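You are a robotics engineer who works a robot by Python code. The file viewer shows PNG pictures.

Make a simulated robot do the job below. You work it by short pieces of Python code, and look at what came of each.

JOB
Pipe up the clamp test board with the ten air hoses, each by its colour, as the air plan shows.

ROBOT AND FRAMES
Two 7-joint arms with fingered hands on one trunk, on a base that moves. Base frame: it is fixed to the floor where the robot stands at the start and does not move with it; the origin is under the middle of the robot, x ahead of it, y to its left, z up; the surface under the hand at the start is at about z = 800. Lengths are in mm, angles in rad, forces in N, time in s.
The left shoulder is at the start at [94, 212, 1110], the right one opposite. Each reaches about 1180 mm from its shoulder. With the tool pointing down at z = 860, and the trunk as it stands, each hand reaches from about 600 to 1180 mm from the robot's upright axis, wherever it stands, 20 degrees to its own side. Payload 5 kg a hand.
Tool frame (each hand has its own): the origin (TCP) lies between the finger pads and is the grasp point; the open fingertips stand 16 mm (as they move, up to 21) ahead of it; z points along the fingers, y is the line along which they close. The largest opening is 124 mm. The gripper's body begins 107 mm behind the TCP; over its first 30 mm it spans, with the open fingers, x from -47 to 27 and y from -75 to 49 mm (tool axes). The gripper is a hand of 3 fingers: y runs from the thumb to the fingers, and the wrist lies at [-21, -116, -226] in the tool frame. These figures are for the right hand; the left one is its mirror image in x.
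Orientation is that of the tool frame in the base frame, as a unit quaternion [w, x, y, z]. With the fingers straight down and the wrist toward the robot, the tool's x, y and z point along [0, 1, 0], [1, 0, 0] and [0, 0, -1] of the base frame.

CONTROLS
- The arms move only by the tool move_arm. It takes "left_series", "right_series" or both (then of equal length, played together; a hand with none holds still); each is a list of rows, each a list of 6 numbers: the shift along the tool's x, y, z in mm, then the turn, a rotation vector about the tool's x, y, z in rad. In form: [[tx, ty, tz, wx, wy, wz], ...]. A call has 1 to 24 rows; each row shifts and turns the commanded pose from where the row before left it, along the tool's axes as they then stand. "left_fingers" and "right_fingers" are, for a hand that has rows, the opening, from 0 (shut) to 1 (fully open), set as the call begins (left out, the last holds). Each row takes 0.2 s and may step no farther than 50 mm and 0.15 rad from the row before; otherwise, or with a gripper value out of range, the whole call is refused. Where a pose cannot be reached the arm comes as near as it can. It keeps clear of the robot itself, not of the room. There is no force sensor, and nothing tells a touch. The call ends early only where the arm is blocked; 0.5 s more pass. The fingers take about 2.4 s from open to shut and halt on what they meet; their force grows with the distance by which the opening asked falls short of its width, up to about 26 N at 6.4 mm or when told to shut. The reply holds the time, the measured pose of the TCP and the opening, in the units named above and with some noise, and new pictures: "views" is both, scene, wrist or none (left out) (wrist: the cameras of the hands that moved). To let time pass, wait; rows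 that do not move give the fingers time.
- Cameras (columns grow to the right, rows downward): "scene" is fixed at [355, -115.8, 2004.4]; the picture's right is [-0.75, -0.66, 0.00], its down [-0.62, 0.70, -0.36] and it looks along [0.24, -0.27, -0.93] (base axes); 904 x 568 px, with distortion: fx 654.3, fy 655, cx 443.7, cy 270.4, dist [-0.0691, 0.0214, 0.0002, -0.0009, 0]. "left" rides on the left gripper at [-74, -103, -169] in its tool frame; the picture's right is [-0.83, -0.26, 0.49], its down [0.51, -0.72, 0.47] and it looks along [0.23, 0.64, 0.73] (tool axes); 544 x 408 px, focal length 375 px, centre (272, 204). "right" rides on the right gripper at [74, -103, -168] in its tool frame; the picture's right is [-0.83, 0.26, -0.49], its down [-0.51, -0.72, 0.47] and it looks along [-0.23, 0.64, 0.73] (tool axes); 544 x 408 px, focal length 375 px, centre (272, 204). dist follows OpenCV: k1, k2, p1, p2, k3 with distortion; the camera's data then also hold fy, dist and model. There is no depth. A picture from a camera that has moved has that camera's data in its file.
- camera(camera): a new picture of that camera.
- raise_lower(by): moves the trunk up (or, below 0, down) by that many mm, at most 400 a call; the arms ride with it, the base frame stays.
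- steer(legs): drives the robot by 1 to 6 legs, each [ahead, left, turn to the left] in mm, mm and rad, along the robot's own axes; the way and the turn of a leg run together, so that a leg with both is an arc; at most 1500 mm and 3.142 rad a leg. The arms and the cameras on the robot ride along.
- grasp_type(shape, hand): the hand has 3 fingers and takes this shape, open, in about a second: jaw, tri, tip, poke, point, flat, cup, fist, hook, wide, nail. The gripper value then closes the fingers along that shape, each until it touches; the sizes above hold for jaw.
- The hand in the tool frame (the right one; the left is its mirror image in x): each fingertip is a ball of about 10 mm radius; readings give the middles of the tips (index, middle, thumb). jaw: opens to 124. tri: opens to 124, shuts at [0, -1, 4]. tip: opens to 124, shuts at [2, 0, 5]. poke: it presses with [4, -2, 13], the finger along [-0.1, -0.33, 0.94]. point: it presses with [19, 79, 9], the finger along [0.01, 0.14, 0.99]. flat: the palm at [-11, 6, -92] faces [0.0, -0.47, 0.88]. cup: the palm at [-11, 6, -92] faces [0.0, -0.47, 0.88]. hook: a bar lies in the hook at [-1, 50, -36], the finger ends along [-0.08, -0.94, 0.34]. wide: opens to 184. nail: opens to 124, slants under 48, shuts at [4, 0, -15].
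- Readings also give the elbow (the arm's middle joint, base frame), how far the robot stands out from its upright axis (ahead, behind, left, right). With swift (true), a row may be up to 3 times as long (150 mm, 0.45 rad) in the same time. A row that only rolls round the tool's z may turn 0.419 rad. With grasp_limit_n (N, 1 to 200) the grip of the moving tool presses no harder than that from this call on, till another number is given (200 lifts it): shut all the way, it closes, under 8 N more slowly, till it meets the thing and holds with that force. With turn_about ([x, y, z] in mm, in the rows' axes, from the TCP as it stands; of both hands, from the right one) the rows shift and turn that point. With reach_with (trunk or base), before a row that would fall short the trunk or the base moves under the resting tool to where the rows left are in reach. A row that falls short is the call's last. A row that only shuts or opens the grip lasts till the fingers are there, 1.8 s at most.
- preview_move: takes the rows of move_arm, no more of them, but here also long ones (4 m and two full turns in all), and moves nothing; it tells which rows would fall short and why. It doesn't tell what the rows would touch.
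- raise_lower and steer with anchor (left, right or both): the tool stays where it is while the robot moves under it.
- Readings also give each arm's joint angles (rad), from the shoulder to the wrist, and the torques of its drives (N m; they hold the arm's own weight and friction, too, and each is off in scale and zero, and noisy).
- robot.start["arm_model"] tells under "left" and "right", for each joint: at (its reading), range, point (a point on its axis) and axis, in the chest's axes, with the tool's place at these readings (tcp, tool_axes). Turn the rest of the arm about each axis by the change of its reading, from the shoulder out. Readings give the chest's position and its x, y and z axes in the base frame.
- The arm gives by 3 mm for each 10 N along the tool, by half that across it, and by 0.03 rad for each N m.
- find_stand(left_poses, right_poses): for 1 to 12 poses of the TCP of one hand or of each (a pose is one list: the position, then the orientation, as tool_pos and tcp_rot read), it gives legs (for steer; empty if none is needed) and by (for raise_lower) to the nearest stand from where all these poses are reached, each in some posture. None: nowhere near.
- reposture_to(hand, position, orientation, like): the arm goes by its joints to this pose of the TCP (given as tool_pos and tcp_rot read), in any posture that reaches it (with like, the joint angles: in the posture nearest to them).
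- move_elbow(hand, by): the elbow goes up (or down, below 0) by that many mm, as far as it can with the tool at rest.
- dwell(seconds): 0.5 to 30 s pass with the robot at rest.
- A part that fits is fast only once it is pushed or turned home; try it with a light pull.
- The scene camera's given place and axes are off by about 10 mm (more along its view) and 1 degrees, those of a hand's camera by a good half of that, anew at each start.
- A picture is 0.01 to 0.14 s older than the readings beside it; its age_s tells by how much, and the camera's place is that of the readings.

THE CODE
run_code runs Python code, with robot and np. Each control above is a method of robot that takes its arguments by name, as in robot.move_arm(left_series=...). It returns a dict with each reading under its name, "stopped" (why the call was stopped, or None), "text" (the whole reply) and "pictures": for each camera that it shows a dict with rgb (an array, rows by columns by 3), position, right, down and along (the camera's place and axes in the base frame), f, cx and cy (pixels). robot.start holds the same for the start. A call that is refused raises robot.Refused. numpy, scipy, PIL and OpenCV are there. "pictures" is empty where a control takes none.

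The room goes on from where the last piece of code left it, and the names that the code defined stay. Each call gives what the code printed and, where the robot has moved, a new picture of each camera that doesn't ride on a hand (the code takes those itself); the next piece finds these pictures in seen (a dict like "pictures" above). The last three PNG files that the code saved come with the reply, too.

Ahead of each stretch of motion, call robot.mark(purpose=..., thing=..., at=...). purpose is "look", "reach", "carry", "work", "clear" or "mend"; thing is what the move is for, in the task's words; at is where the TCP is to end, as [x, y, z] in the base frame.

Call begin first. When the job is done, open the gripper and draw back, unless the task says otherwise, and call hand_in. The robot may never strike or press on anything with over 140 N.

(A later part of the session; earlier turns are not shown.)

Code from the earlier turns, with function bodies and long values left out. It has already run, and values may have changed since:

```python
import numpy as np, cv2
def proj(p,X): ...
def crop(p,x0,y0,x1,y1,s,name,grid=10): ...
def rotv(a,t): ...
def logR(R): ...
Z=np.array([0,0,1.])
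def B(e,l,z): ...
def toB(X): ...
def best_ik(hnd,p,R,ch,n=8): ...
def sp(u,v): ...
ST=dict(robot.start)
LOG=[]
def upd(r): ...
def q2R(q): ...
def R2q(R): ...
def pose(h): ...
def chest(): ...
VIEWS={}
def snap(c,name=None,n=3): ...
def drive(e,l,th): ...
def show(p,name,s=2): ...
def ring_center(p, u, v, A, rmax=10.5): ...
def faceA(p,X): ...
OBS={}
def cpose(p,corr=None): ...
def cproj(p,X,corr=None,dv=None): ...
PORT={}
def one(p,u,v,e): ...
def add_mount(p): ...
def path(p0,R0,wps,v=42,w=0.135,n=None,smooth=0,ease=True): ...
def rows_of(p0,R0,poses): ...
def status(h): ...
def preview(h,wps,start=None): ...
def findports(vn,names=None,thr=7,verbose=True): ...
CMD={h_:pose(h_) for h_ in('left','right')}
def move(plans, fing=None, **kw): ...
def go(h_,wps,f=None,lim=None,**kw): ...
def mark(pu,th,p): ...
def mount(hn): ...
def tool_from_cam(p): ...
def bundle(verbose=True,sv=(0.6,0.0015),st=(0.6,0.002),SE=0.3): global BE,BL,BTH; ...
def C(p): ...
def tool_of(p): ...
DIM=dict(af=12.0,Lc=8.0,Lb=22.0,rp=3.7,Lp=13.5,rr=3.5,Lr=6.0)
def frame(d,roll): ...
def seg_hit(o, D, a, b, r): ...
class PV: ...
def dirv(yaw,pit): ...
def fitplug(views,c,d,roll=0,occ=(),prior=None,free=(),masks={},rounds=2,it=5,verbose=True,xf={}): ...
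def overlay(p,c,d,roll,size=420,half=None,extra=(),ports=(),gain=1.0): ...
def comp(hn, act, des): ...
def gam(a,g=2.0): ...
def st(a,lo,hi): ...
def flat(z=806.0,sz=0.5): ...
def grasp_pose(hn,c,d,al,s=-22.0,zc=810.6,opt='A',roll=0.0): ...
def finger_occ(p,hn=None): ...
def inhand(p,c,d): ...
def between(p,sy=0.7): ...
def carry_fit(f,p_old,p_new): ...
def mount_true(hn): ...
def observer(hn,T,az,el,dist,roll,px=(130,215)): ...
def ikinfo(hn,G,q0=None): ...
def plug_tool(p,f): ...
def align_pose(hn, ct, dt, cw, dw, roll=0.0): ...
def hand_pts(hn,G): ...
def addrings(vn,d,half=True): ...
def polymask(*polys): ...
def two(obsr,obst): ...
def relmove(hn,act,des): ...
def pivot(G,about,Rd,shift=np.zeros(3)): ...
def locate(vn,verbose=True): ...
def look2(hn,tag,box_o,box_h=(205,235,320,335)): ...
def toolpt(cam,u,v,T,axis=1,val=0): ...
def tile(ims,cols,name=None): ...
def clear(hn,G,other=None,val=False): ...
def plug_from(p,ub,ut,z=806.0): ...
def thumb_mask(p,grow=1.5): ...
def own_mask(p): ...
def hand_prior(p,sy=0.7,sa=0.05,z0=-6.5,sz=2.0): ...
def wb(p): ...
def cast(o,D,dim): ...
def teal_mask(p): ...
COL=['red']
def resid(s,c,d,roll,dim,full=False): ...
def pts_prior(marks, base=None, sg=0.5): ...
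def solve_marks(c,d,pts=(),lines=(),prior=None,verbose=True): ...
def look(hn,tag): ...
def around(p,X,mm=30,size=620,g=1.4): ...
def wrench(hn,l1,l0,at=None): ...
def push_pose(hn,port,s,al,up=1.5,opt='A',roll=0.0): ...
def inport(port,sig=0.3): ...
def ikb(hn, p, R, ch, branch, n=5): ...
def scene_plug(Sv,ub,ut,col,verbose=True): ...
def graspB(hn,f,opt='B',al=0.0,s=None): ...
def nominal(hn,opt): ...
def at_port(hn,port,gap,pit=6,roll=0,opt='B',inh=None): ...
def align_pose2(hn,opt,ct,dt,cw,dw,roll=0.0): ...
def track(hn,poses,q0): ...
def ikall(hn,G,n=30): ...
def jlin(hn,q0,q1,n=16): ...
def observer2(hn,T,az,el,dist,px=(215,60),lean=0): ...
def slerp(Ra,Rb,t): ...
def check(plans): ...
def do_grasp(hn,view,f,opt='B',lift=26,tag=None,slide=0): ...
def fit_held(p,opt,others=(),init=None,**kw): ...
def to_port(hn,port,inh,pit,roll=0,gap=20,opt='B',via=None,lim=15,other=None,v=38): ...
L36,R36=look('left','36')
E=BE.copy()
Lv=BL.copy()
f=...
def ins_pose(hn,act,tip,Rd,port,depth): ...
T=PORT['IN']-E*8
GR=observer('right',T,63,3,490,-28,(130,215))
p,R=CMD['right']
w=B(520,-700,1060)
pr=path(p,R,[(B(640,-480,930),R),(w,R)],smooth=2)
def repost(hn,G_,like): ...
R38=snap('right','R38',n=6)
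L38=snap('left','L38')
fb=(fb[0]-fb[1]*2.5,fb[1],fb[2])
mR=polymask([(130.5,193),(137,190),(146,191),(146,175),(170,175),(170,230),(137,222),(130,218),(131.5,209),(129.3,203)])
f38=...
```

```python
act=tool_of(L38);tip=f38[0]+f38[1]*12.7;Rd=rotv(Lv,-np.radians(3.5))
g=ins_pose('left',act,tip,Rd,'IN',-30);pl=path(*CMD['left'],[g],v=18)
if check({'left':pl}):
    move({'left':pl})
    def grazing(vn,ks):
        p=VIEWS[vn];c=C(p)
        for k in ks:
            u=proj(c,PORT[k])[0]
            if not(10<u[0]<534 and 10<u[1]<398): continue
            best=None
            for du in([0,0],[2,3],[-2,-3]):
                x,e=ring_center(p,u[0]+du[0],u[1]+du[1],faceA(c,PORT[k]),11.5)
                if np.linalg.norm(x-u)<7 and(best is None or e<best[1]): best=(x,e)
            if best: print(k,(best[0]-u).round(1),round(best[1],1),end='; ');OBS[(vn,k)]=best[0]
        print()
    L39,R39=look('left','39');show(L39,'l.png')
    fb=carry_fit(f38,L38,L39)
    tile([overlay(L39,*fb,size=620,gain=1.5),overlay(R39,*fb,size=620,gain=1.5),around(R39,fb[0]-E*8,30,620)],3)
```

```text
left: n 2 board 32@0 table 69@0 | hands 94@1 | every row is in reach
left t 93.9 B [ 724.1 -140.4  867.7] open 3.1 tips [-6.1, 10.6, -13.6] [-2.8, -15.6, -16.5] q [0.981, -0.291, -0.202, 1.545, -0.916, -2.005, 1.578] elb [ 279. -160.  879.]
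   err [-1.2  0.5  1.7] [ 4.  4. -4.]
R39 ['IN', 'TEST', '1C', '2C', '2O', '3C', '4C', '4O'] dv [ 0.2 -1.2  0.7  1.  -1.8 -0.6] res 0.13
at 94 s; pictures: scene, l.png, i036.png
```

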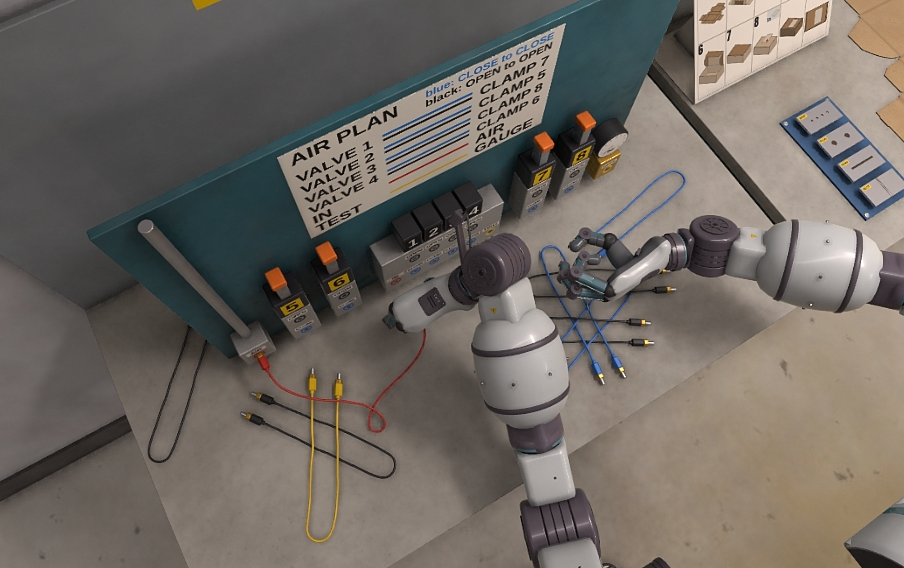

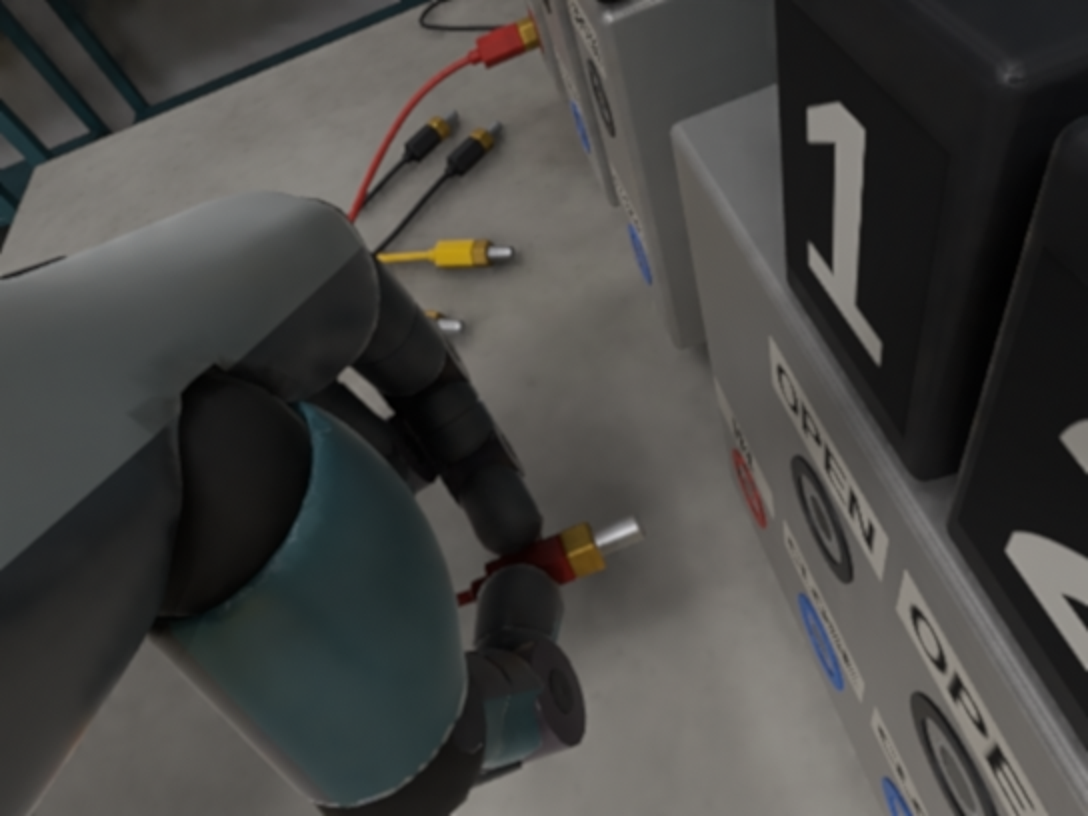

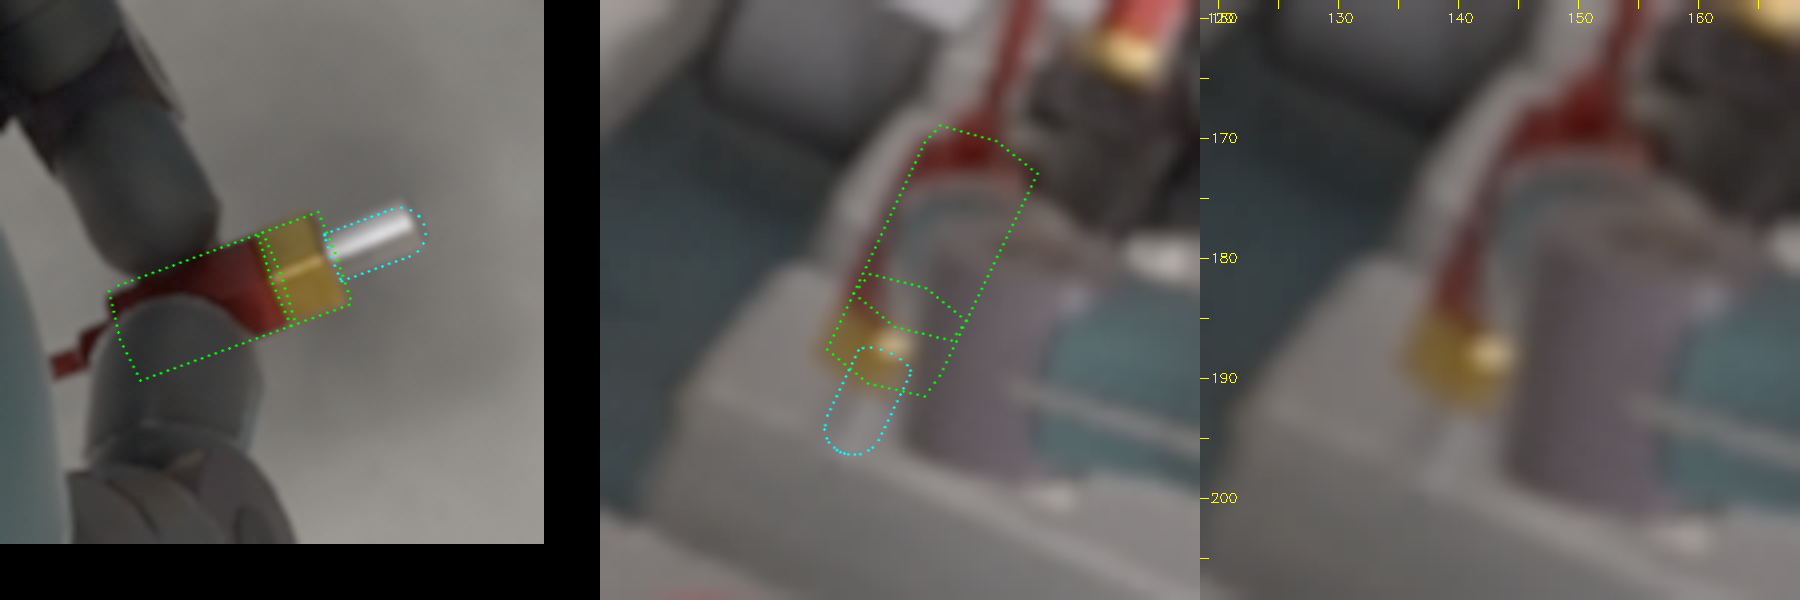

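```python
import inspect
COL[0]='red'
grazing('L39',['IN','1O','1C','2O','6C','5C','2C','6O']);locate('L39')
pL,pR=VIEWS['L39'],VIEWS['R39']
f39=fitplug([pL,pR],fb[0],fb[1],fb[2],prior=hand_prior(pL,sy=1.0,sa=0.15,z0=-10,sz=3),masks={'left':own_mask(pL),'right':own_mask(pR)},rounds=3)
print('fb',toB(fb[0]).round(1),toB(fb[1]).round(3),'tip',toB(fb[0]+fb[1]*12.7).round(1))
print('f39',toB(f39[0]).round(1),toB(f39[1]).round(3),'tip',toB(f39[0]+f39[1]*12.7).round(1),'port',toB(PORT['IN']).round(1))
tile([overlay(pL,*f39,size=640,ports=['IN','1C'],half=50),overlay(pR,*f39,size=640,ports=['IN','1C'],half=50),around(pL,f39[0],40),around(pR,f39[0],40)],2)
```

```text
IN [-3.4 -1.7] 7.0; 1O [-1.9 -2.2] 28.9; 1C [-3.7 -1.5] 7.1; 2O [-5.2 -0.8] 50.6; 6C [-2.9 -0.6] 7.0; 5C [1.4 3.3] 7.9; 6O [-3.7 -1.9] 5.0; 
L39 ['IN', '1O', '1C', '2O', '6C', '5C', '6O'] dv [ 1.2 -0.5 -1.9  0.9 -2.2 -0.7] res 4.15
fit c [ 746.7 -139.9  874.8] yaw/pitch/roll [ 5.6 -0.7  5.6]  sd [0.1 0.2 0.3 0.5 0.6 1.4] rms 0.85
fb [ 745.6 -140.4  876.6] [ 1.    0.03 -0.01] tip [ 758.3 -140.   876.5]
f39 [ 746.7 -139.9  874.8] [ 0.99  0.1  -0.01] tip [ 759.3 -138.7  874.7] port [ 789.  -139.8  875.4]
at 94 s; pictures: i037.png
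```

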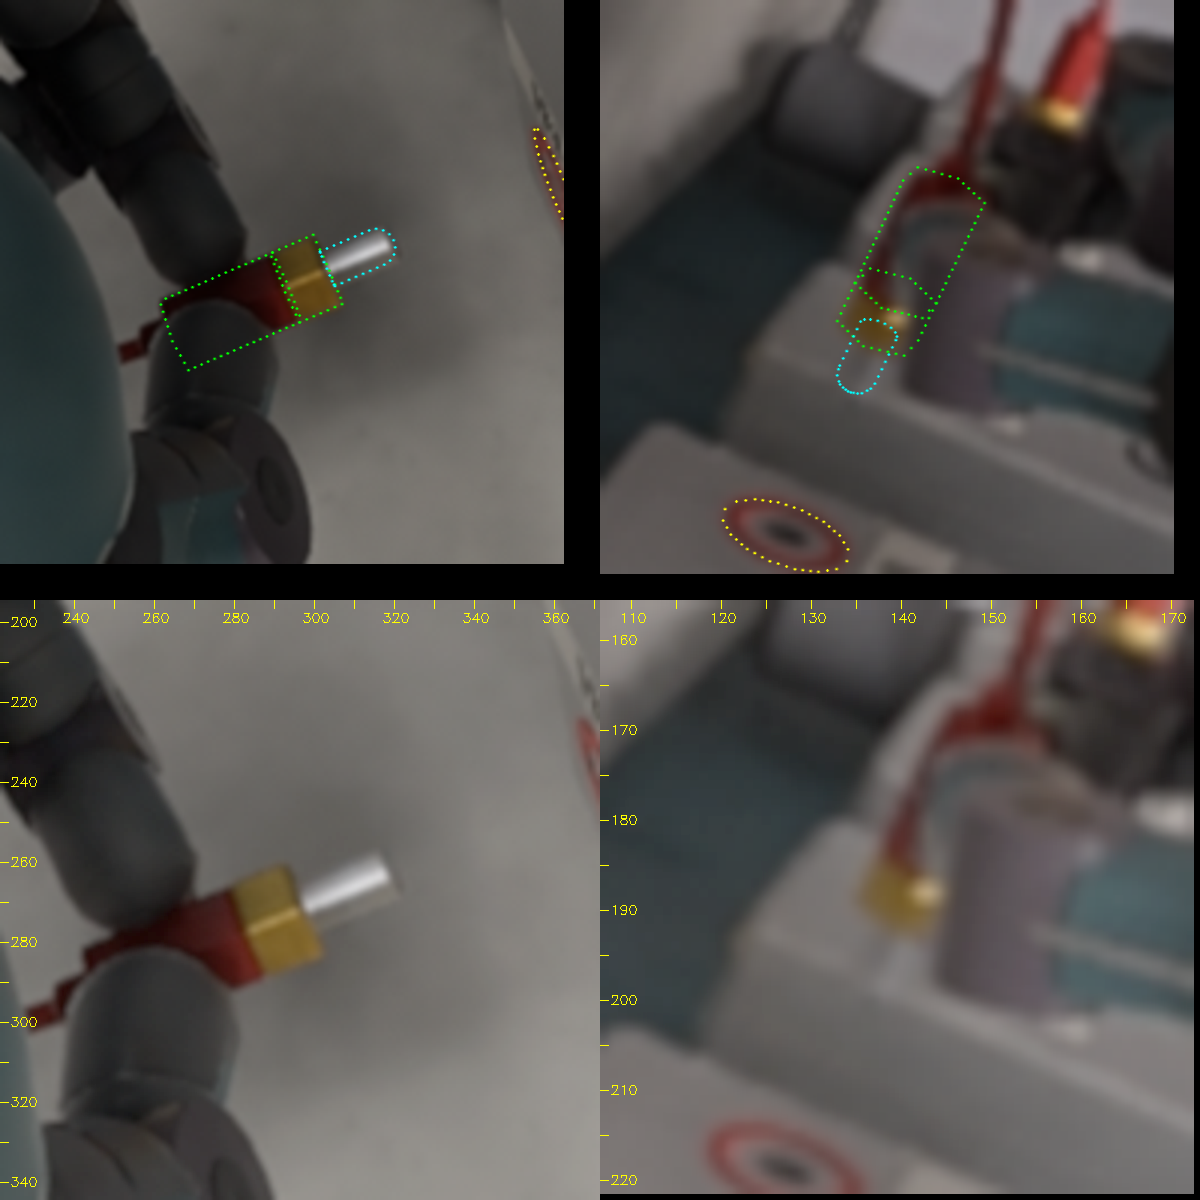

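```python
for k in['1O','2O','5C']: OBS.pop(('L39',k),None)
locate('L39')
f39=fitplug([pL,pR],*f39,prior=hand_prior(pL,sy=1.0,sa=0.15,z0=-10,sz=3),masks={'left':own_mask(pL),'right':own_mask(pR)},rounds=3)
print('f39',toB(f39[0]).round(1),toB(f39[1]).round(3),'tip',toB(f39[0]+f39[1]*12.7).round(1),'port',toB(PORT['IN']).round(1));inhand(pL,*f39[:2])
print('cam L',toB(C(pL)['position']).round(),'cam R',toB(C(pR)['position']).round())
tile([overlay(pL,PORT['IN']-E*5,E,0,size=900,ports=['IN','1C','1O'],half=45),gam(crop(pL,0,0,544,408,2,None,20),1.3)],2)
```

```text
L39 ['IN', '1C', '6C', '6O'] dv [ 1.2 -0.7 -1.4 -0.2 -0.7 -2. ] res 0.68
fit c [ 746.5 -140.   874.7] yaw/pitch/roll [ 5.7 -1.2  4.9]  sd [0.1 0.2 0.3 0.5 0.5 1.3] rms 0.85
f39 [ 746.5 -140.   874.7] [ 0.99  0.1  -0.02] tip [ 759.1 -138.8  874.4] port [ 789.  -139.8  875.4]
  tool: c [-23.5  -1.1  -3.1] d [-0.97  0.04  0.24] | index [ 12.4   5.9 -19. ] thumb [-13.6   8.2 -23.8]
cam L [ 764. -236. 1052.] cam R [ 561. -575.  901.]
at 94 s; pictures: i038.png
```

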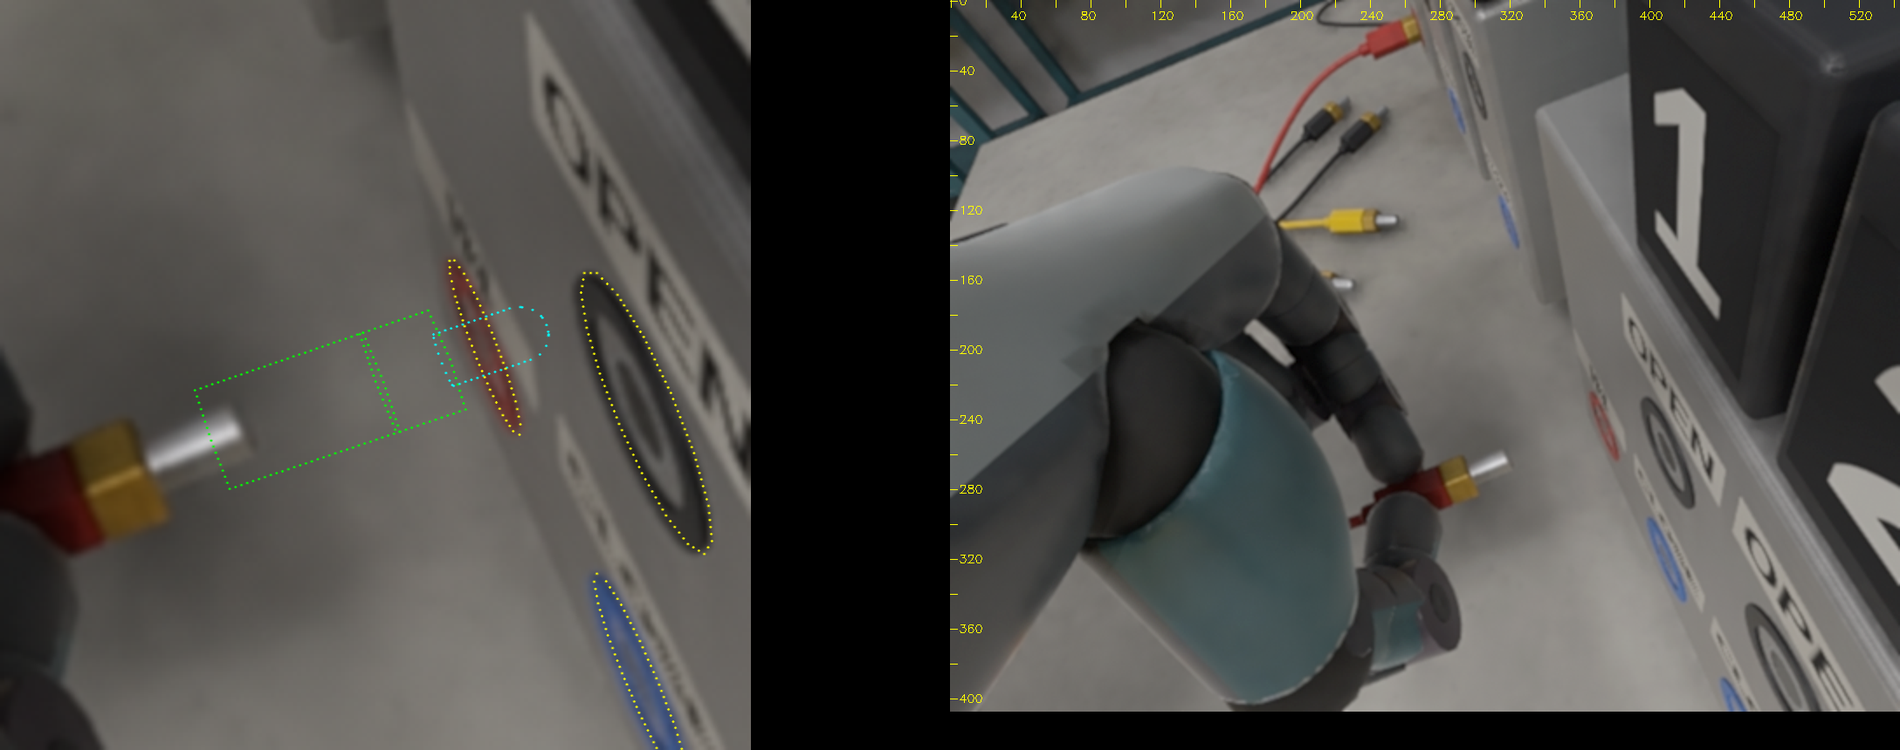

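```python
tip=f39[0]+f39[1]*12.7
tile([overlay(pL,f39[0]+f39[1]*0,f39[1],f39[2],size=800,half=26,extra=[tip]),around(pL,f39[0]+f39[1]*4,16,800),overlay(pR,*f39,size=800,half=30,extra=[tip]),st(around(pR,f39[0]+f39[1]*4,20,800)) if False else around(pR,f39[0]+f39[1]*4,20,800)],2)
act=tool_of(pL)
for dy in(0,-2,-4,-5.7):
    Rd=rotv(Z,np.radians(dy));g=ins_pose('left',act,tip,Rd,'IN',-3);g2=ins_pose('left',act,tip,Rd,'IN',13)
    print(dy,clear('left',g2));check({'left':path(*CMD['left'],[g,g2],v=10)})
```

```text
0 board 6.5(#12,box1) table 72(#10)
left: n 6 board 6@5 table 71@0 | hands 96@0 | every row is in reach
-2 board 8.3(#12,box1) table 72(#10)
left: n 6 board 8@5 table 71@0 | hands 96@0 | every row is in reach
-4 board 9.1(#0,box1) table 72(#10)
left: n 6 board 9@5 table 71@0 | hands 96@0 | every row is in reach
-5.7 board 8.6(#0,box1) table 72(#10)
left: n 6 board 9@5 table 71@0 | hands 96@0 | every row is in reach
at 94 s; pictures: scene, i039.png
```

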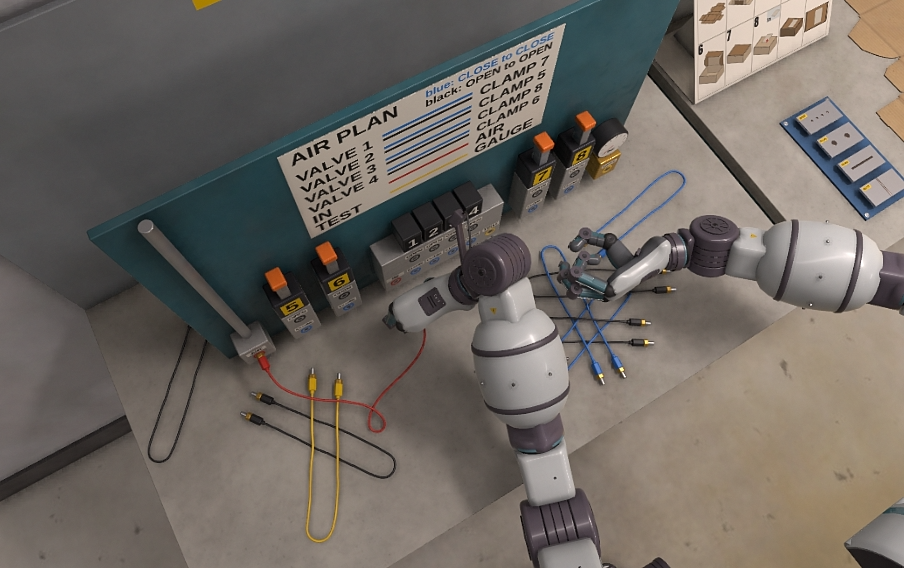

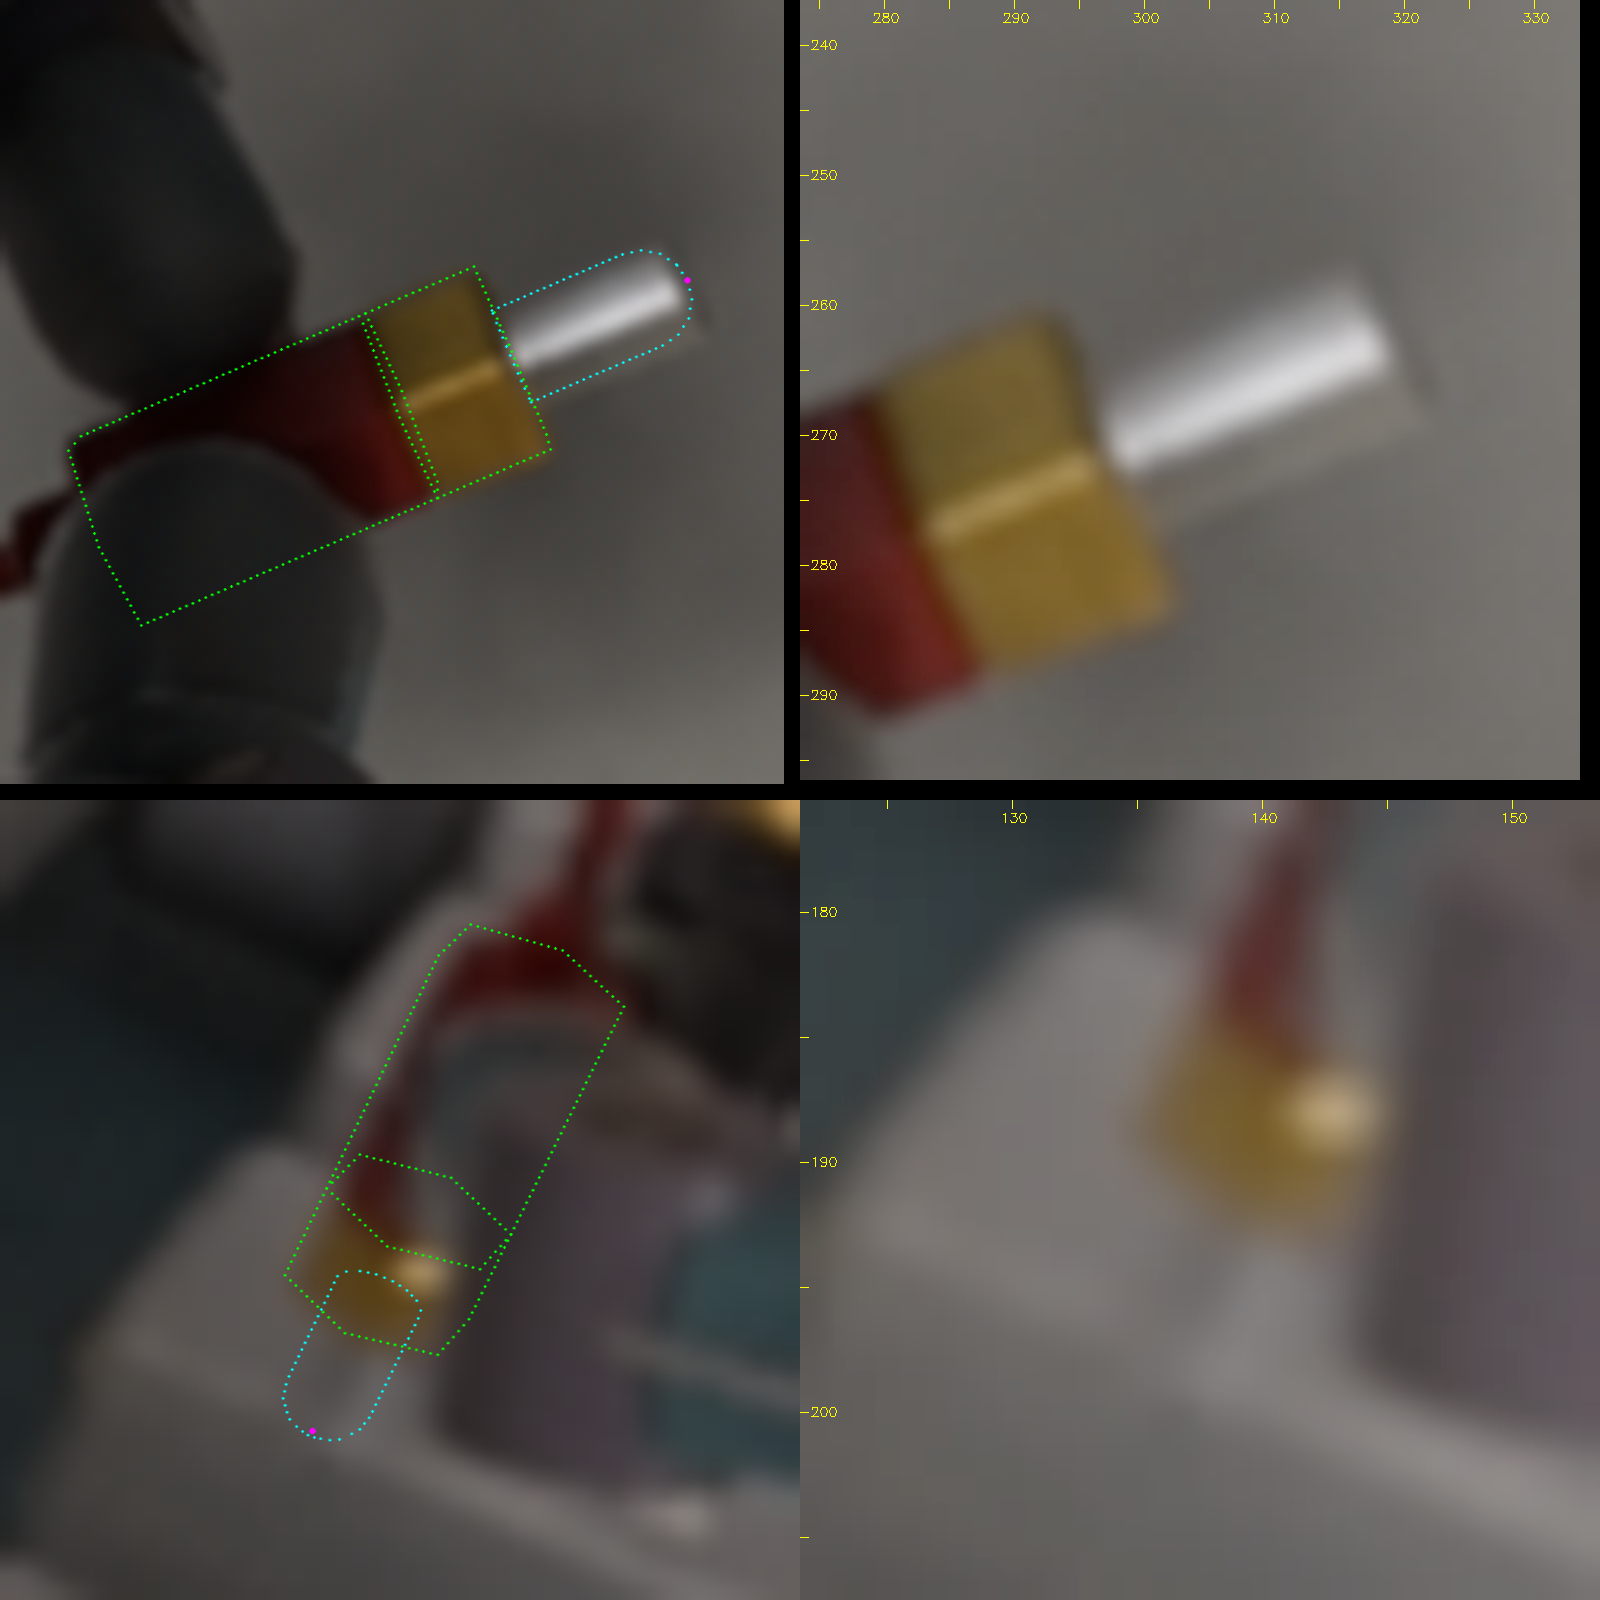

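```python
ft=solve_marks(*f39[:2],pts=[(pL,12.7,319.0,263.4),(pL,0,298.0,271.8)],lines=[(pL,284.2,277.3)],prior=lambda c,d,ro:list((c-f39[0])/0.4)+list((d-f39[1])/0.015))
tip=ft[0]+ft[1]*12.7;print(toB(tip).round(1))
Rd=rotv(Z,np.radians(-4));g=ins_pose('left',act,tip,Rd,'IN',-3)
mark('carry','red hose plug into IN',g[0]+E*16)
go('left',[g],v=12);free0=LOG[-1]
pL,pR=look('left','40')
fb=carry_fit((ft[0],ft[1],f39[2]),VIEWS['L39'],pL)
print('carry',toB(fb[0]+fb[1]*12.7).round(1),toB(fb[1]).round(3))
tile([overlay(pL,*fb,size=800,half=40,ports=['IN']),gam(crop(pL,0,0,544,408,2,None,20),1.3),overlay(pR,*fb,size=800,half=30,ports=['IN']),around(pR,fb[0]+fb[1]*8,24,800)],2)
```

```text
marks c [ 746.4 -140.4  874.4] yaw/pitch [ 5.1 -1.5] res [ 1.  -1.4 -1.2  0.2  0.3 -0.7 -0.8 -0.7 -0.2 -0.6 -0.4] sd [0.2 0.2 0.4 0.7 0.8]
[ 759.  -139.3  874.1]
left t 95.2 B [ 751.  -138.5  867.5] open 3.1 tips [-6.1, 10.6, -13.6] [-2.8, -15.6, -16.5] q [1.037, -0.209, -0.267, 1.492, -0.775, -2.012, 1.602] elb [ 305. -128.  887.]
   err [-1.4  0.6  0.2] [2. 6. 3.]
R40 ['2C', '2O', '3C', '3O', '4C'] dv [ 0.2 -0.8  0.6  0.8 -1.8 -1.3] res 0.1
carry [ 784.8 -139.4  875.6] [ 1.    0.03 -0.03]
at 95 s; pictures: scene, i040.png
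```

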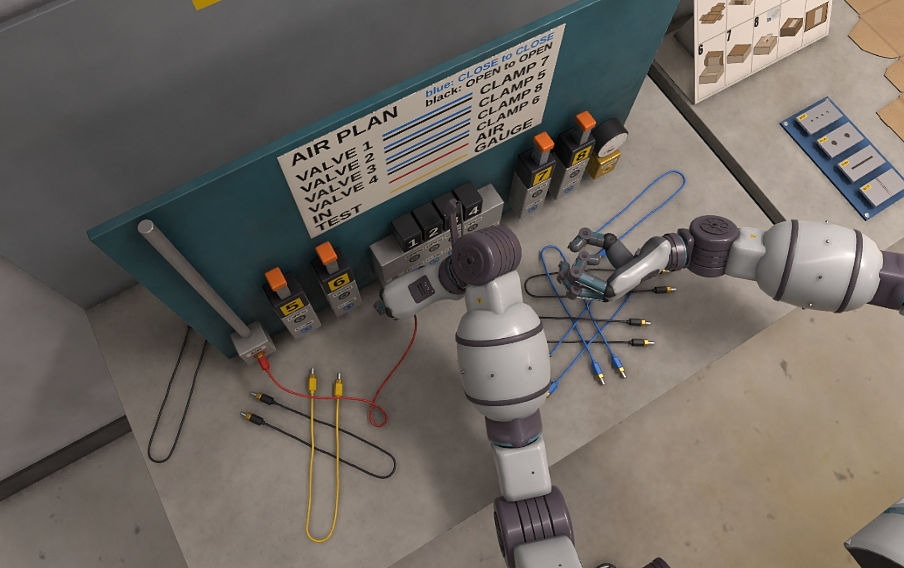

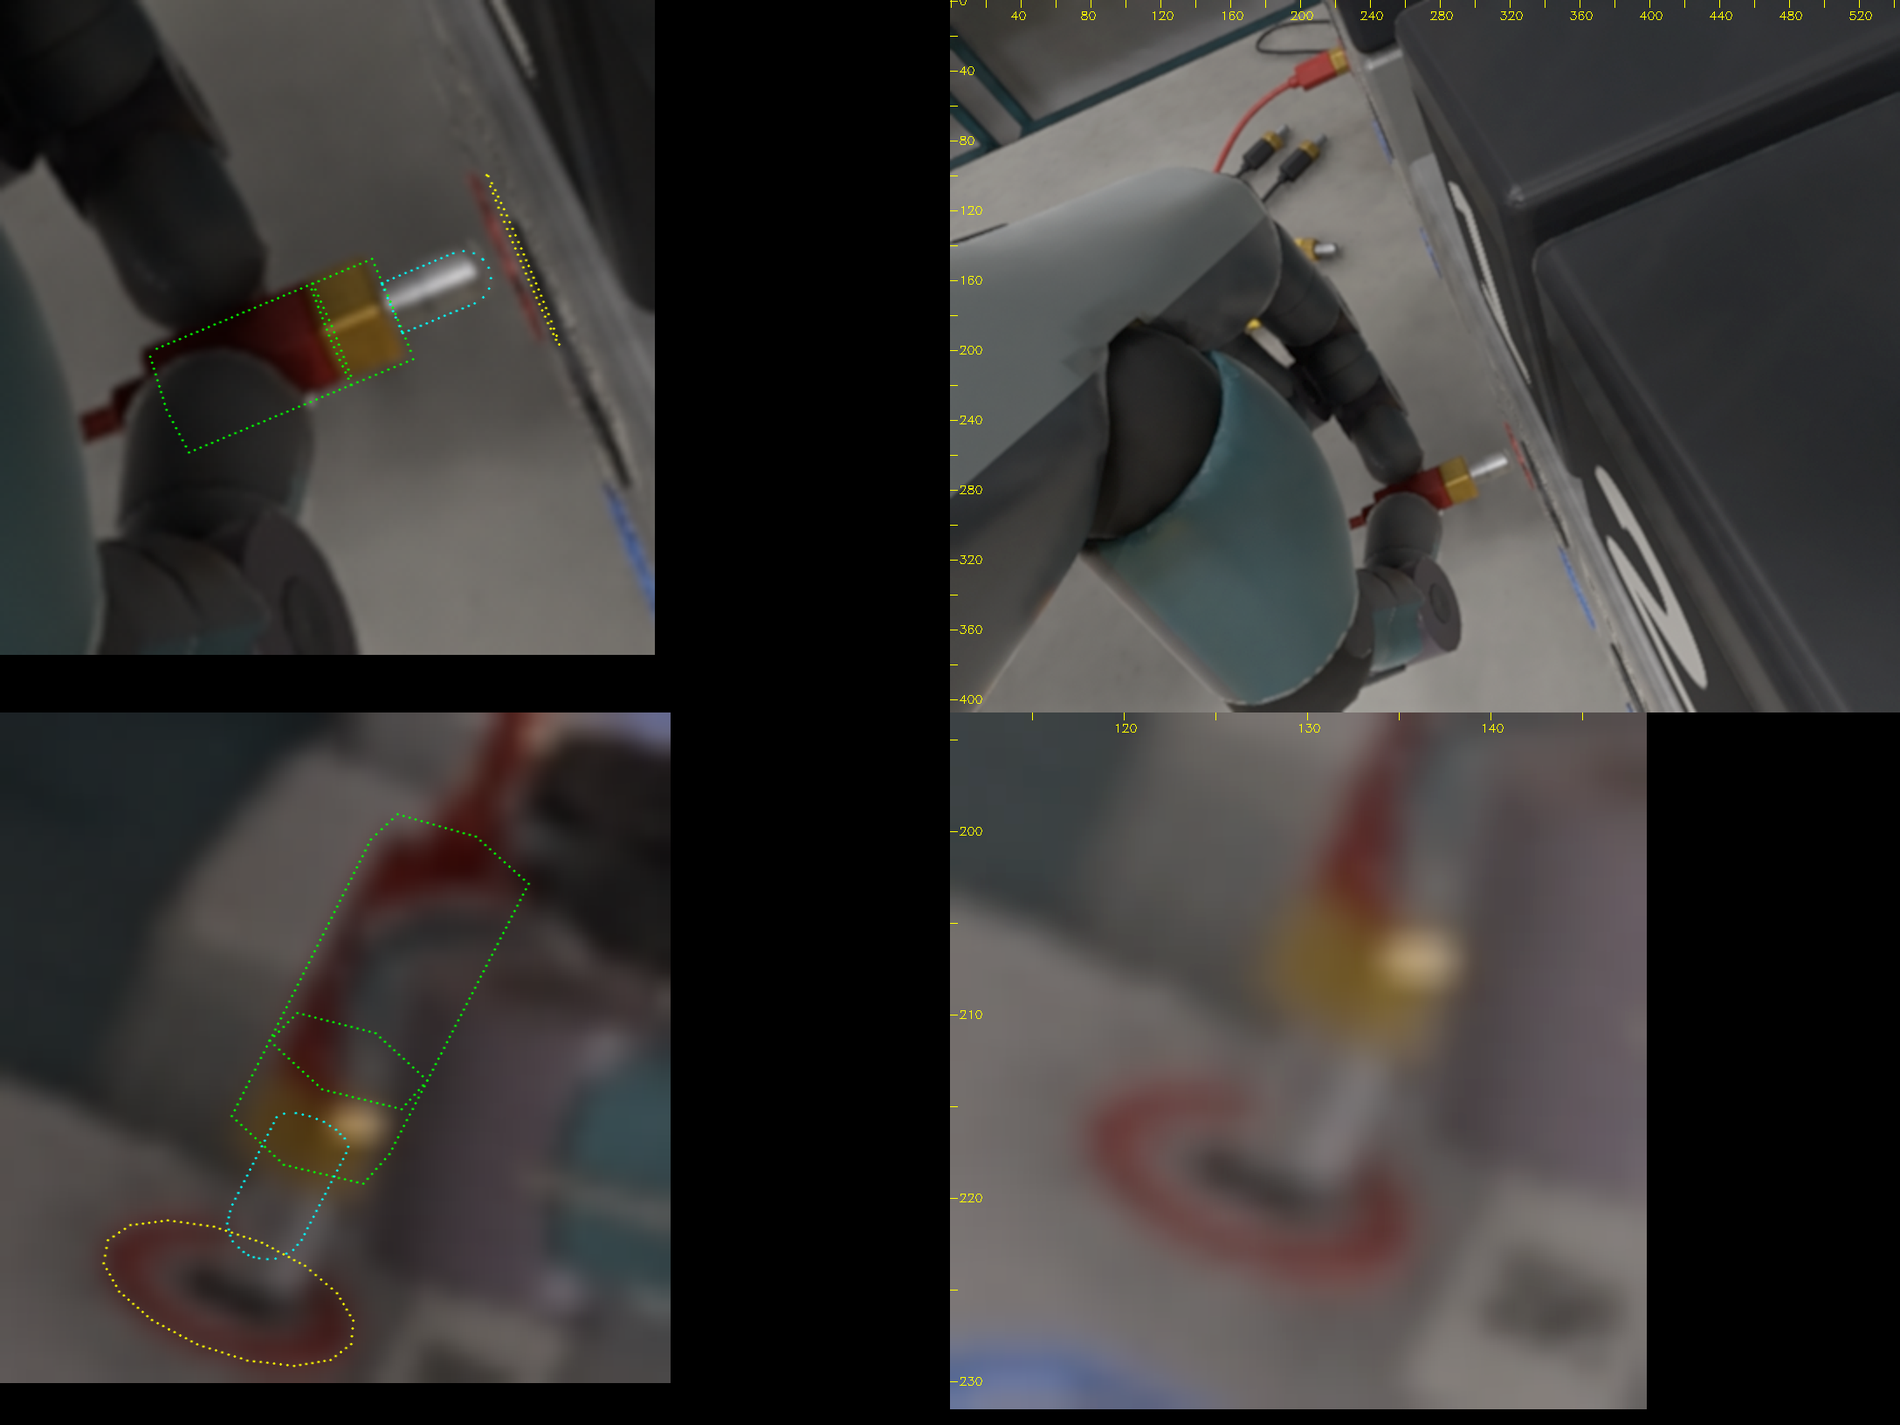

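```python
def rect(p,port,e0=-42,e1=14,hw=16,sc=14,lat=0.0):
    # resample the picture on the plane through the port's axis that faces the camera: x along the axis, y across
    q=C(p);v=PORT[port]-q['position'];n=np.cross(v,E);n/=np.linalg.norm(n)
    if abs(n[2])>0.7: n*=np.sign(n[2])
    else: n*=np.sign(n@Lv)
    es=np.arange(e0,e1,1/sc);ys=np.arange(hw,-hw,-1/sc);X=PORT[port]+es[None,:,None]*E+ys[:,None,None]*n
    u=proj(q,X.reshape(-1,3)).reshape(len(ys),len(es),2).astype(np.float32)
    a=cv2.remap(p['rgb'],u[...,0],u[...,1],cv2.INTER_CUBIC).astype(float);lo,hi=np.percentile(a,[0.5,99.7]);a=np.clip((a-lo)/(hi-lo),0,1)**0.85*255;a=a.astype(np.uint8).copy()
    for y in(-6,-3.25,0,3.25,6):
        Y=int((hw-y)*sc)
        for X_ in range(0,a.shape[1],14): cv2.line(a,(X_,Y),(X_+(3 if y else 6),Y),(0,255,255) if abs(y)<4 else (0,255,0),1)
    for e in range(e0//5*5+5,e1,5):
        X_=int((e-e0)*sc);cv2.line(a,(X_,0),(X_,10),(255,255,0),1);cv2.putText(a,str(e),(X_-10,24),0,0.45,(255,255,0),1)
    X_=int(-e0*sc)
    for Y in range(0,a.shape[0],14): cv2.line(a,(X_,Y),(X_,Y+3),(255,255,0),1)
    cv2.putText(a,f"{p['cam']} up={toB(n).round(2)[1:]} [l,z]",(5,a.shape[0]-8),0,0.55,(255,255,0),1)
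    return a
tile([rect(pR,'IN'),rect(pL,'IN'),rect(VIEWS['R39'],'IN',-70,14,sc=10),rect(VIEWS['L39'],'IN',-70,14,sc=10)],2)
```

```text
at 95 s; pictures: i041.png
```

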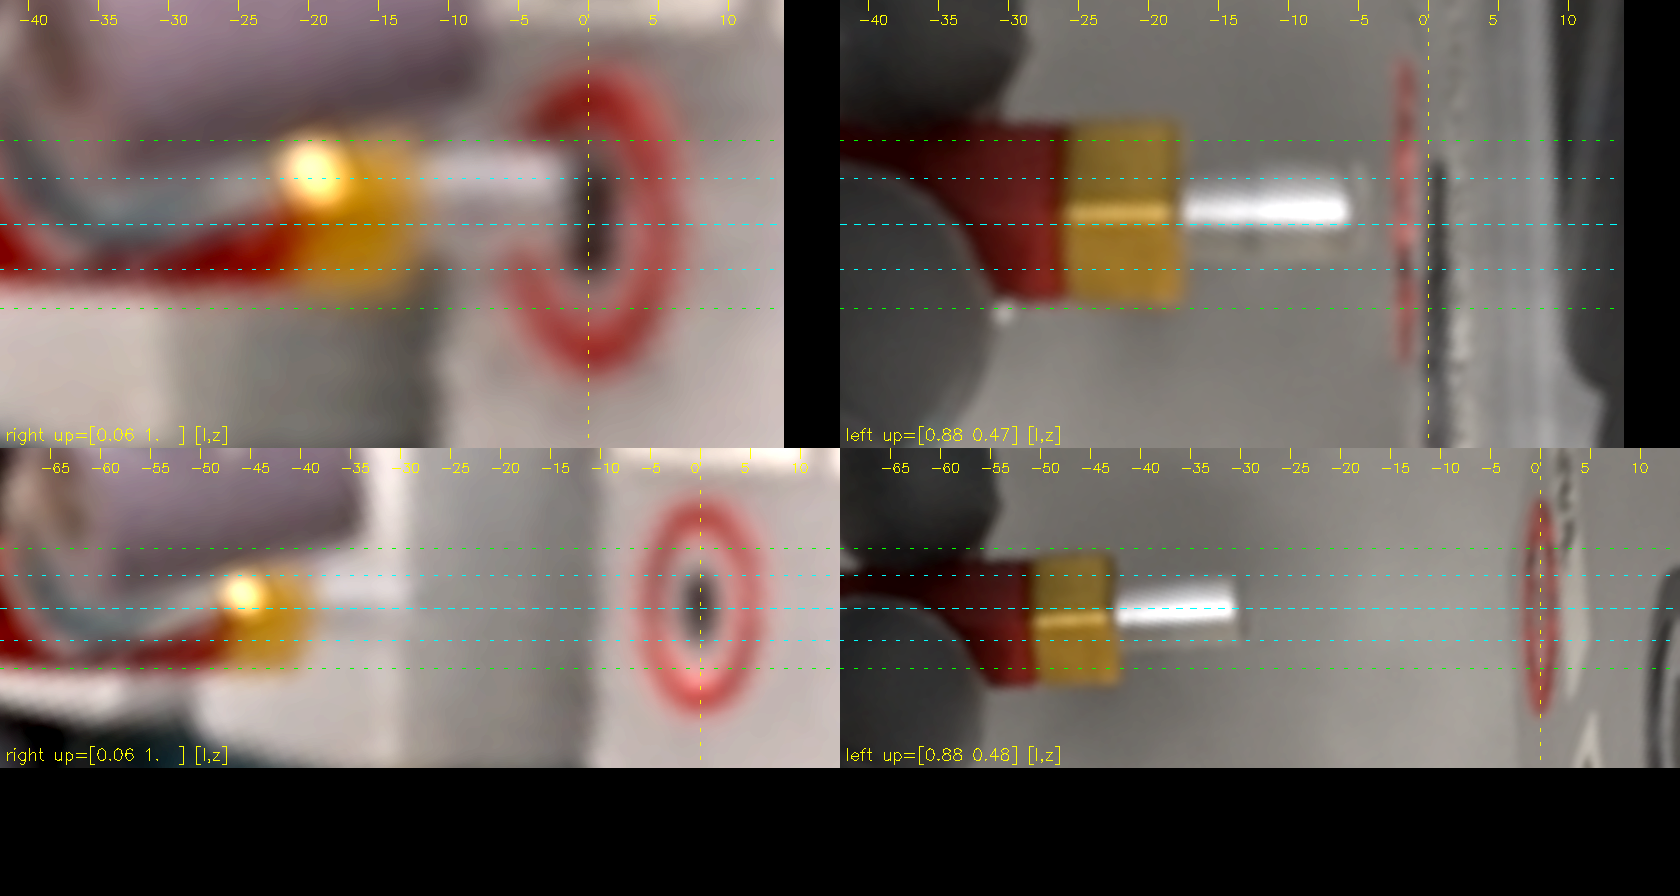

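```python
def nudge(hn,de,dl,dz,n=2,**kw):
    p,R=CMD[hn];d=E*de+Lv*dl+Z*dz
    return move({hn:[(p+d*(i+1)/n,R) for i in range(n)]},**kw)
nudge('left',1.8,1.2,-2.0,2);free0=LOG[-1]
pL,pR=look('left','41')
tile([rect(pR,'IN'),rect(pL,'IN')],2)
```

```text
left t 95.8 B [ 751.  -138.3  864.8] open 3.1 tips [-6.1, 10.6, -13.6] [-2.8, -15.6, -16.5] q [1.04, -0.199, -0.276, 1.487, -0.757, -2.012, 1.616] elb [ 306. -121.  888.]
   err [-3.1 -0.4 -0.5] [2. 6. 3.]
R41 ['TEST', '2C', '3C', '4C', '4O'] dv [ 0.2 -1.2  0.7  0.8 -2.  -0.8] res 0.15
at 96 s; pictures: scene, i042.png
```

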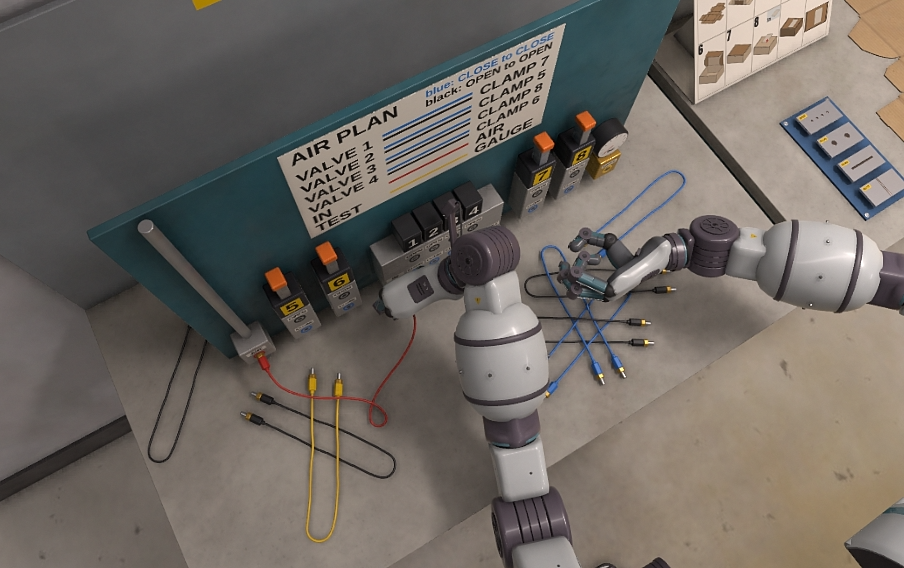

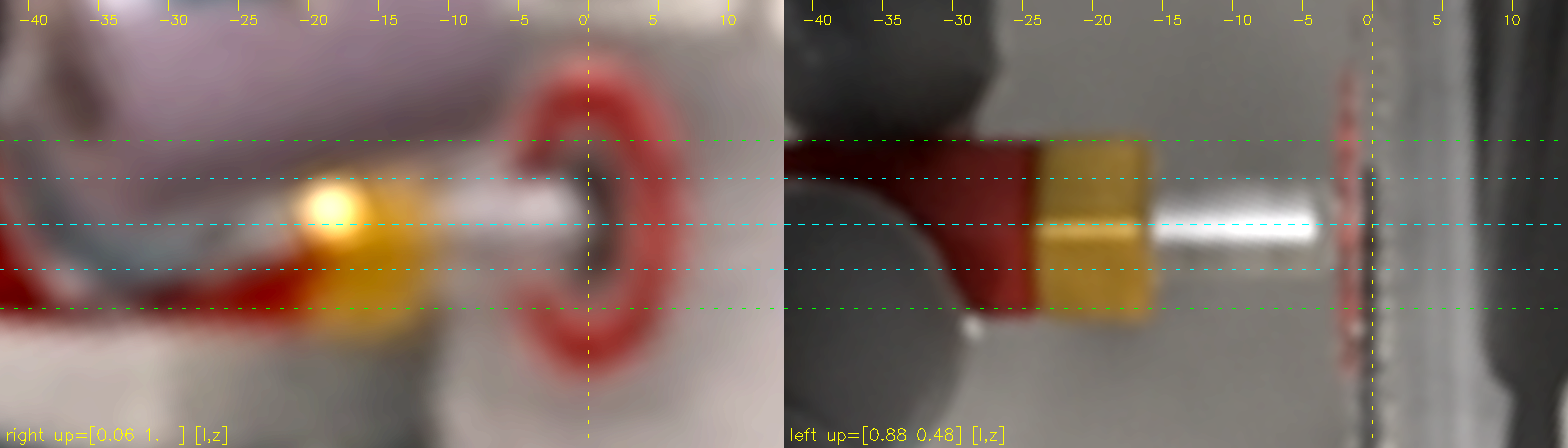

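```python
print(DIM)
p,R=CMD['left'];mark('work','red hose plug into IN',p+E*16)
d0=Z*0.6+Lv*0.1
move({'left':[(p+d0+E*0.8,R),(p+d0+E*3,R),(p+d0+E*6,R),(p+d0+E*8.5,R)]});wrench('left',LOG[-1],free0)
pL,pR=look('left','42')
tile([rect(pR,'IN'),rect(pL,'IN')],2)
```

```text
{'af': 12.2, 'Lc': 8.0, 'Lb': 21.0, 'rp': 3.25, 'Lp': 12.7, 'rr': 3.2, 'Lr': 6.0}
left t 97.0 B [ 760.1 -137.9  865.6] open 3.1 tips [-6.1, 10.6, -13.6] [-2.8, -15.6, -16.5] q [1.058, -0.192, -0.279, 1.461, -0.738, -2.009, 1.628] elb [ 313. -117.  895.]
   err [-2.5 -0.2 -0.3] [0. 6. 4.]
hand pushes with [ 3.6 -1.   1. ] res [-0.1  0.4 -0.2  0.3  0.1  0.  -0.1] | full [ 5.3 -1.8  1.1] [0.18 0.36 0.26]
R42 ['TEST', '1O', '2C', '2O', '3C', '3O', '4C', '4O'] dv [-0.5 -0.2 -0.4  0.8  0.7  1.3] res 0.12
at 97 s; pictures: scene, i043.png
```

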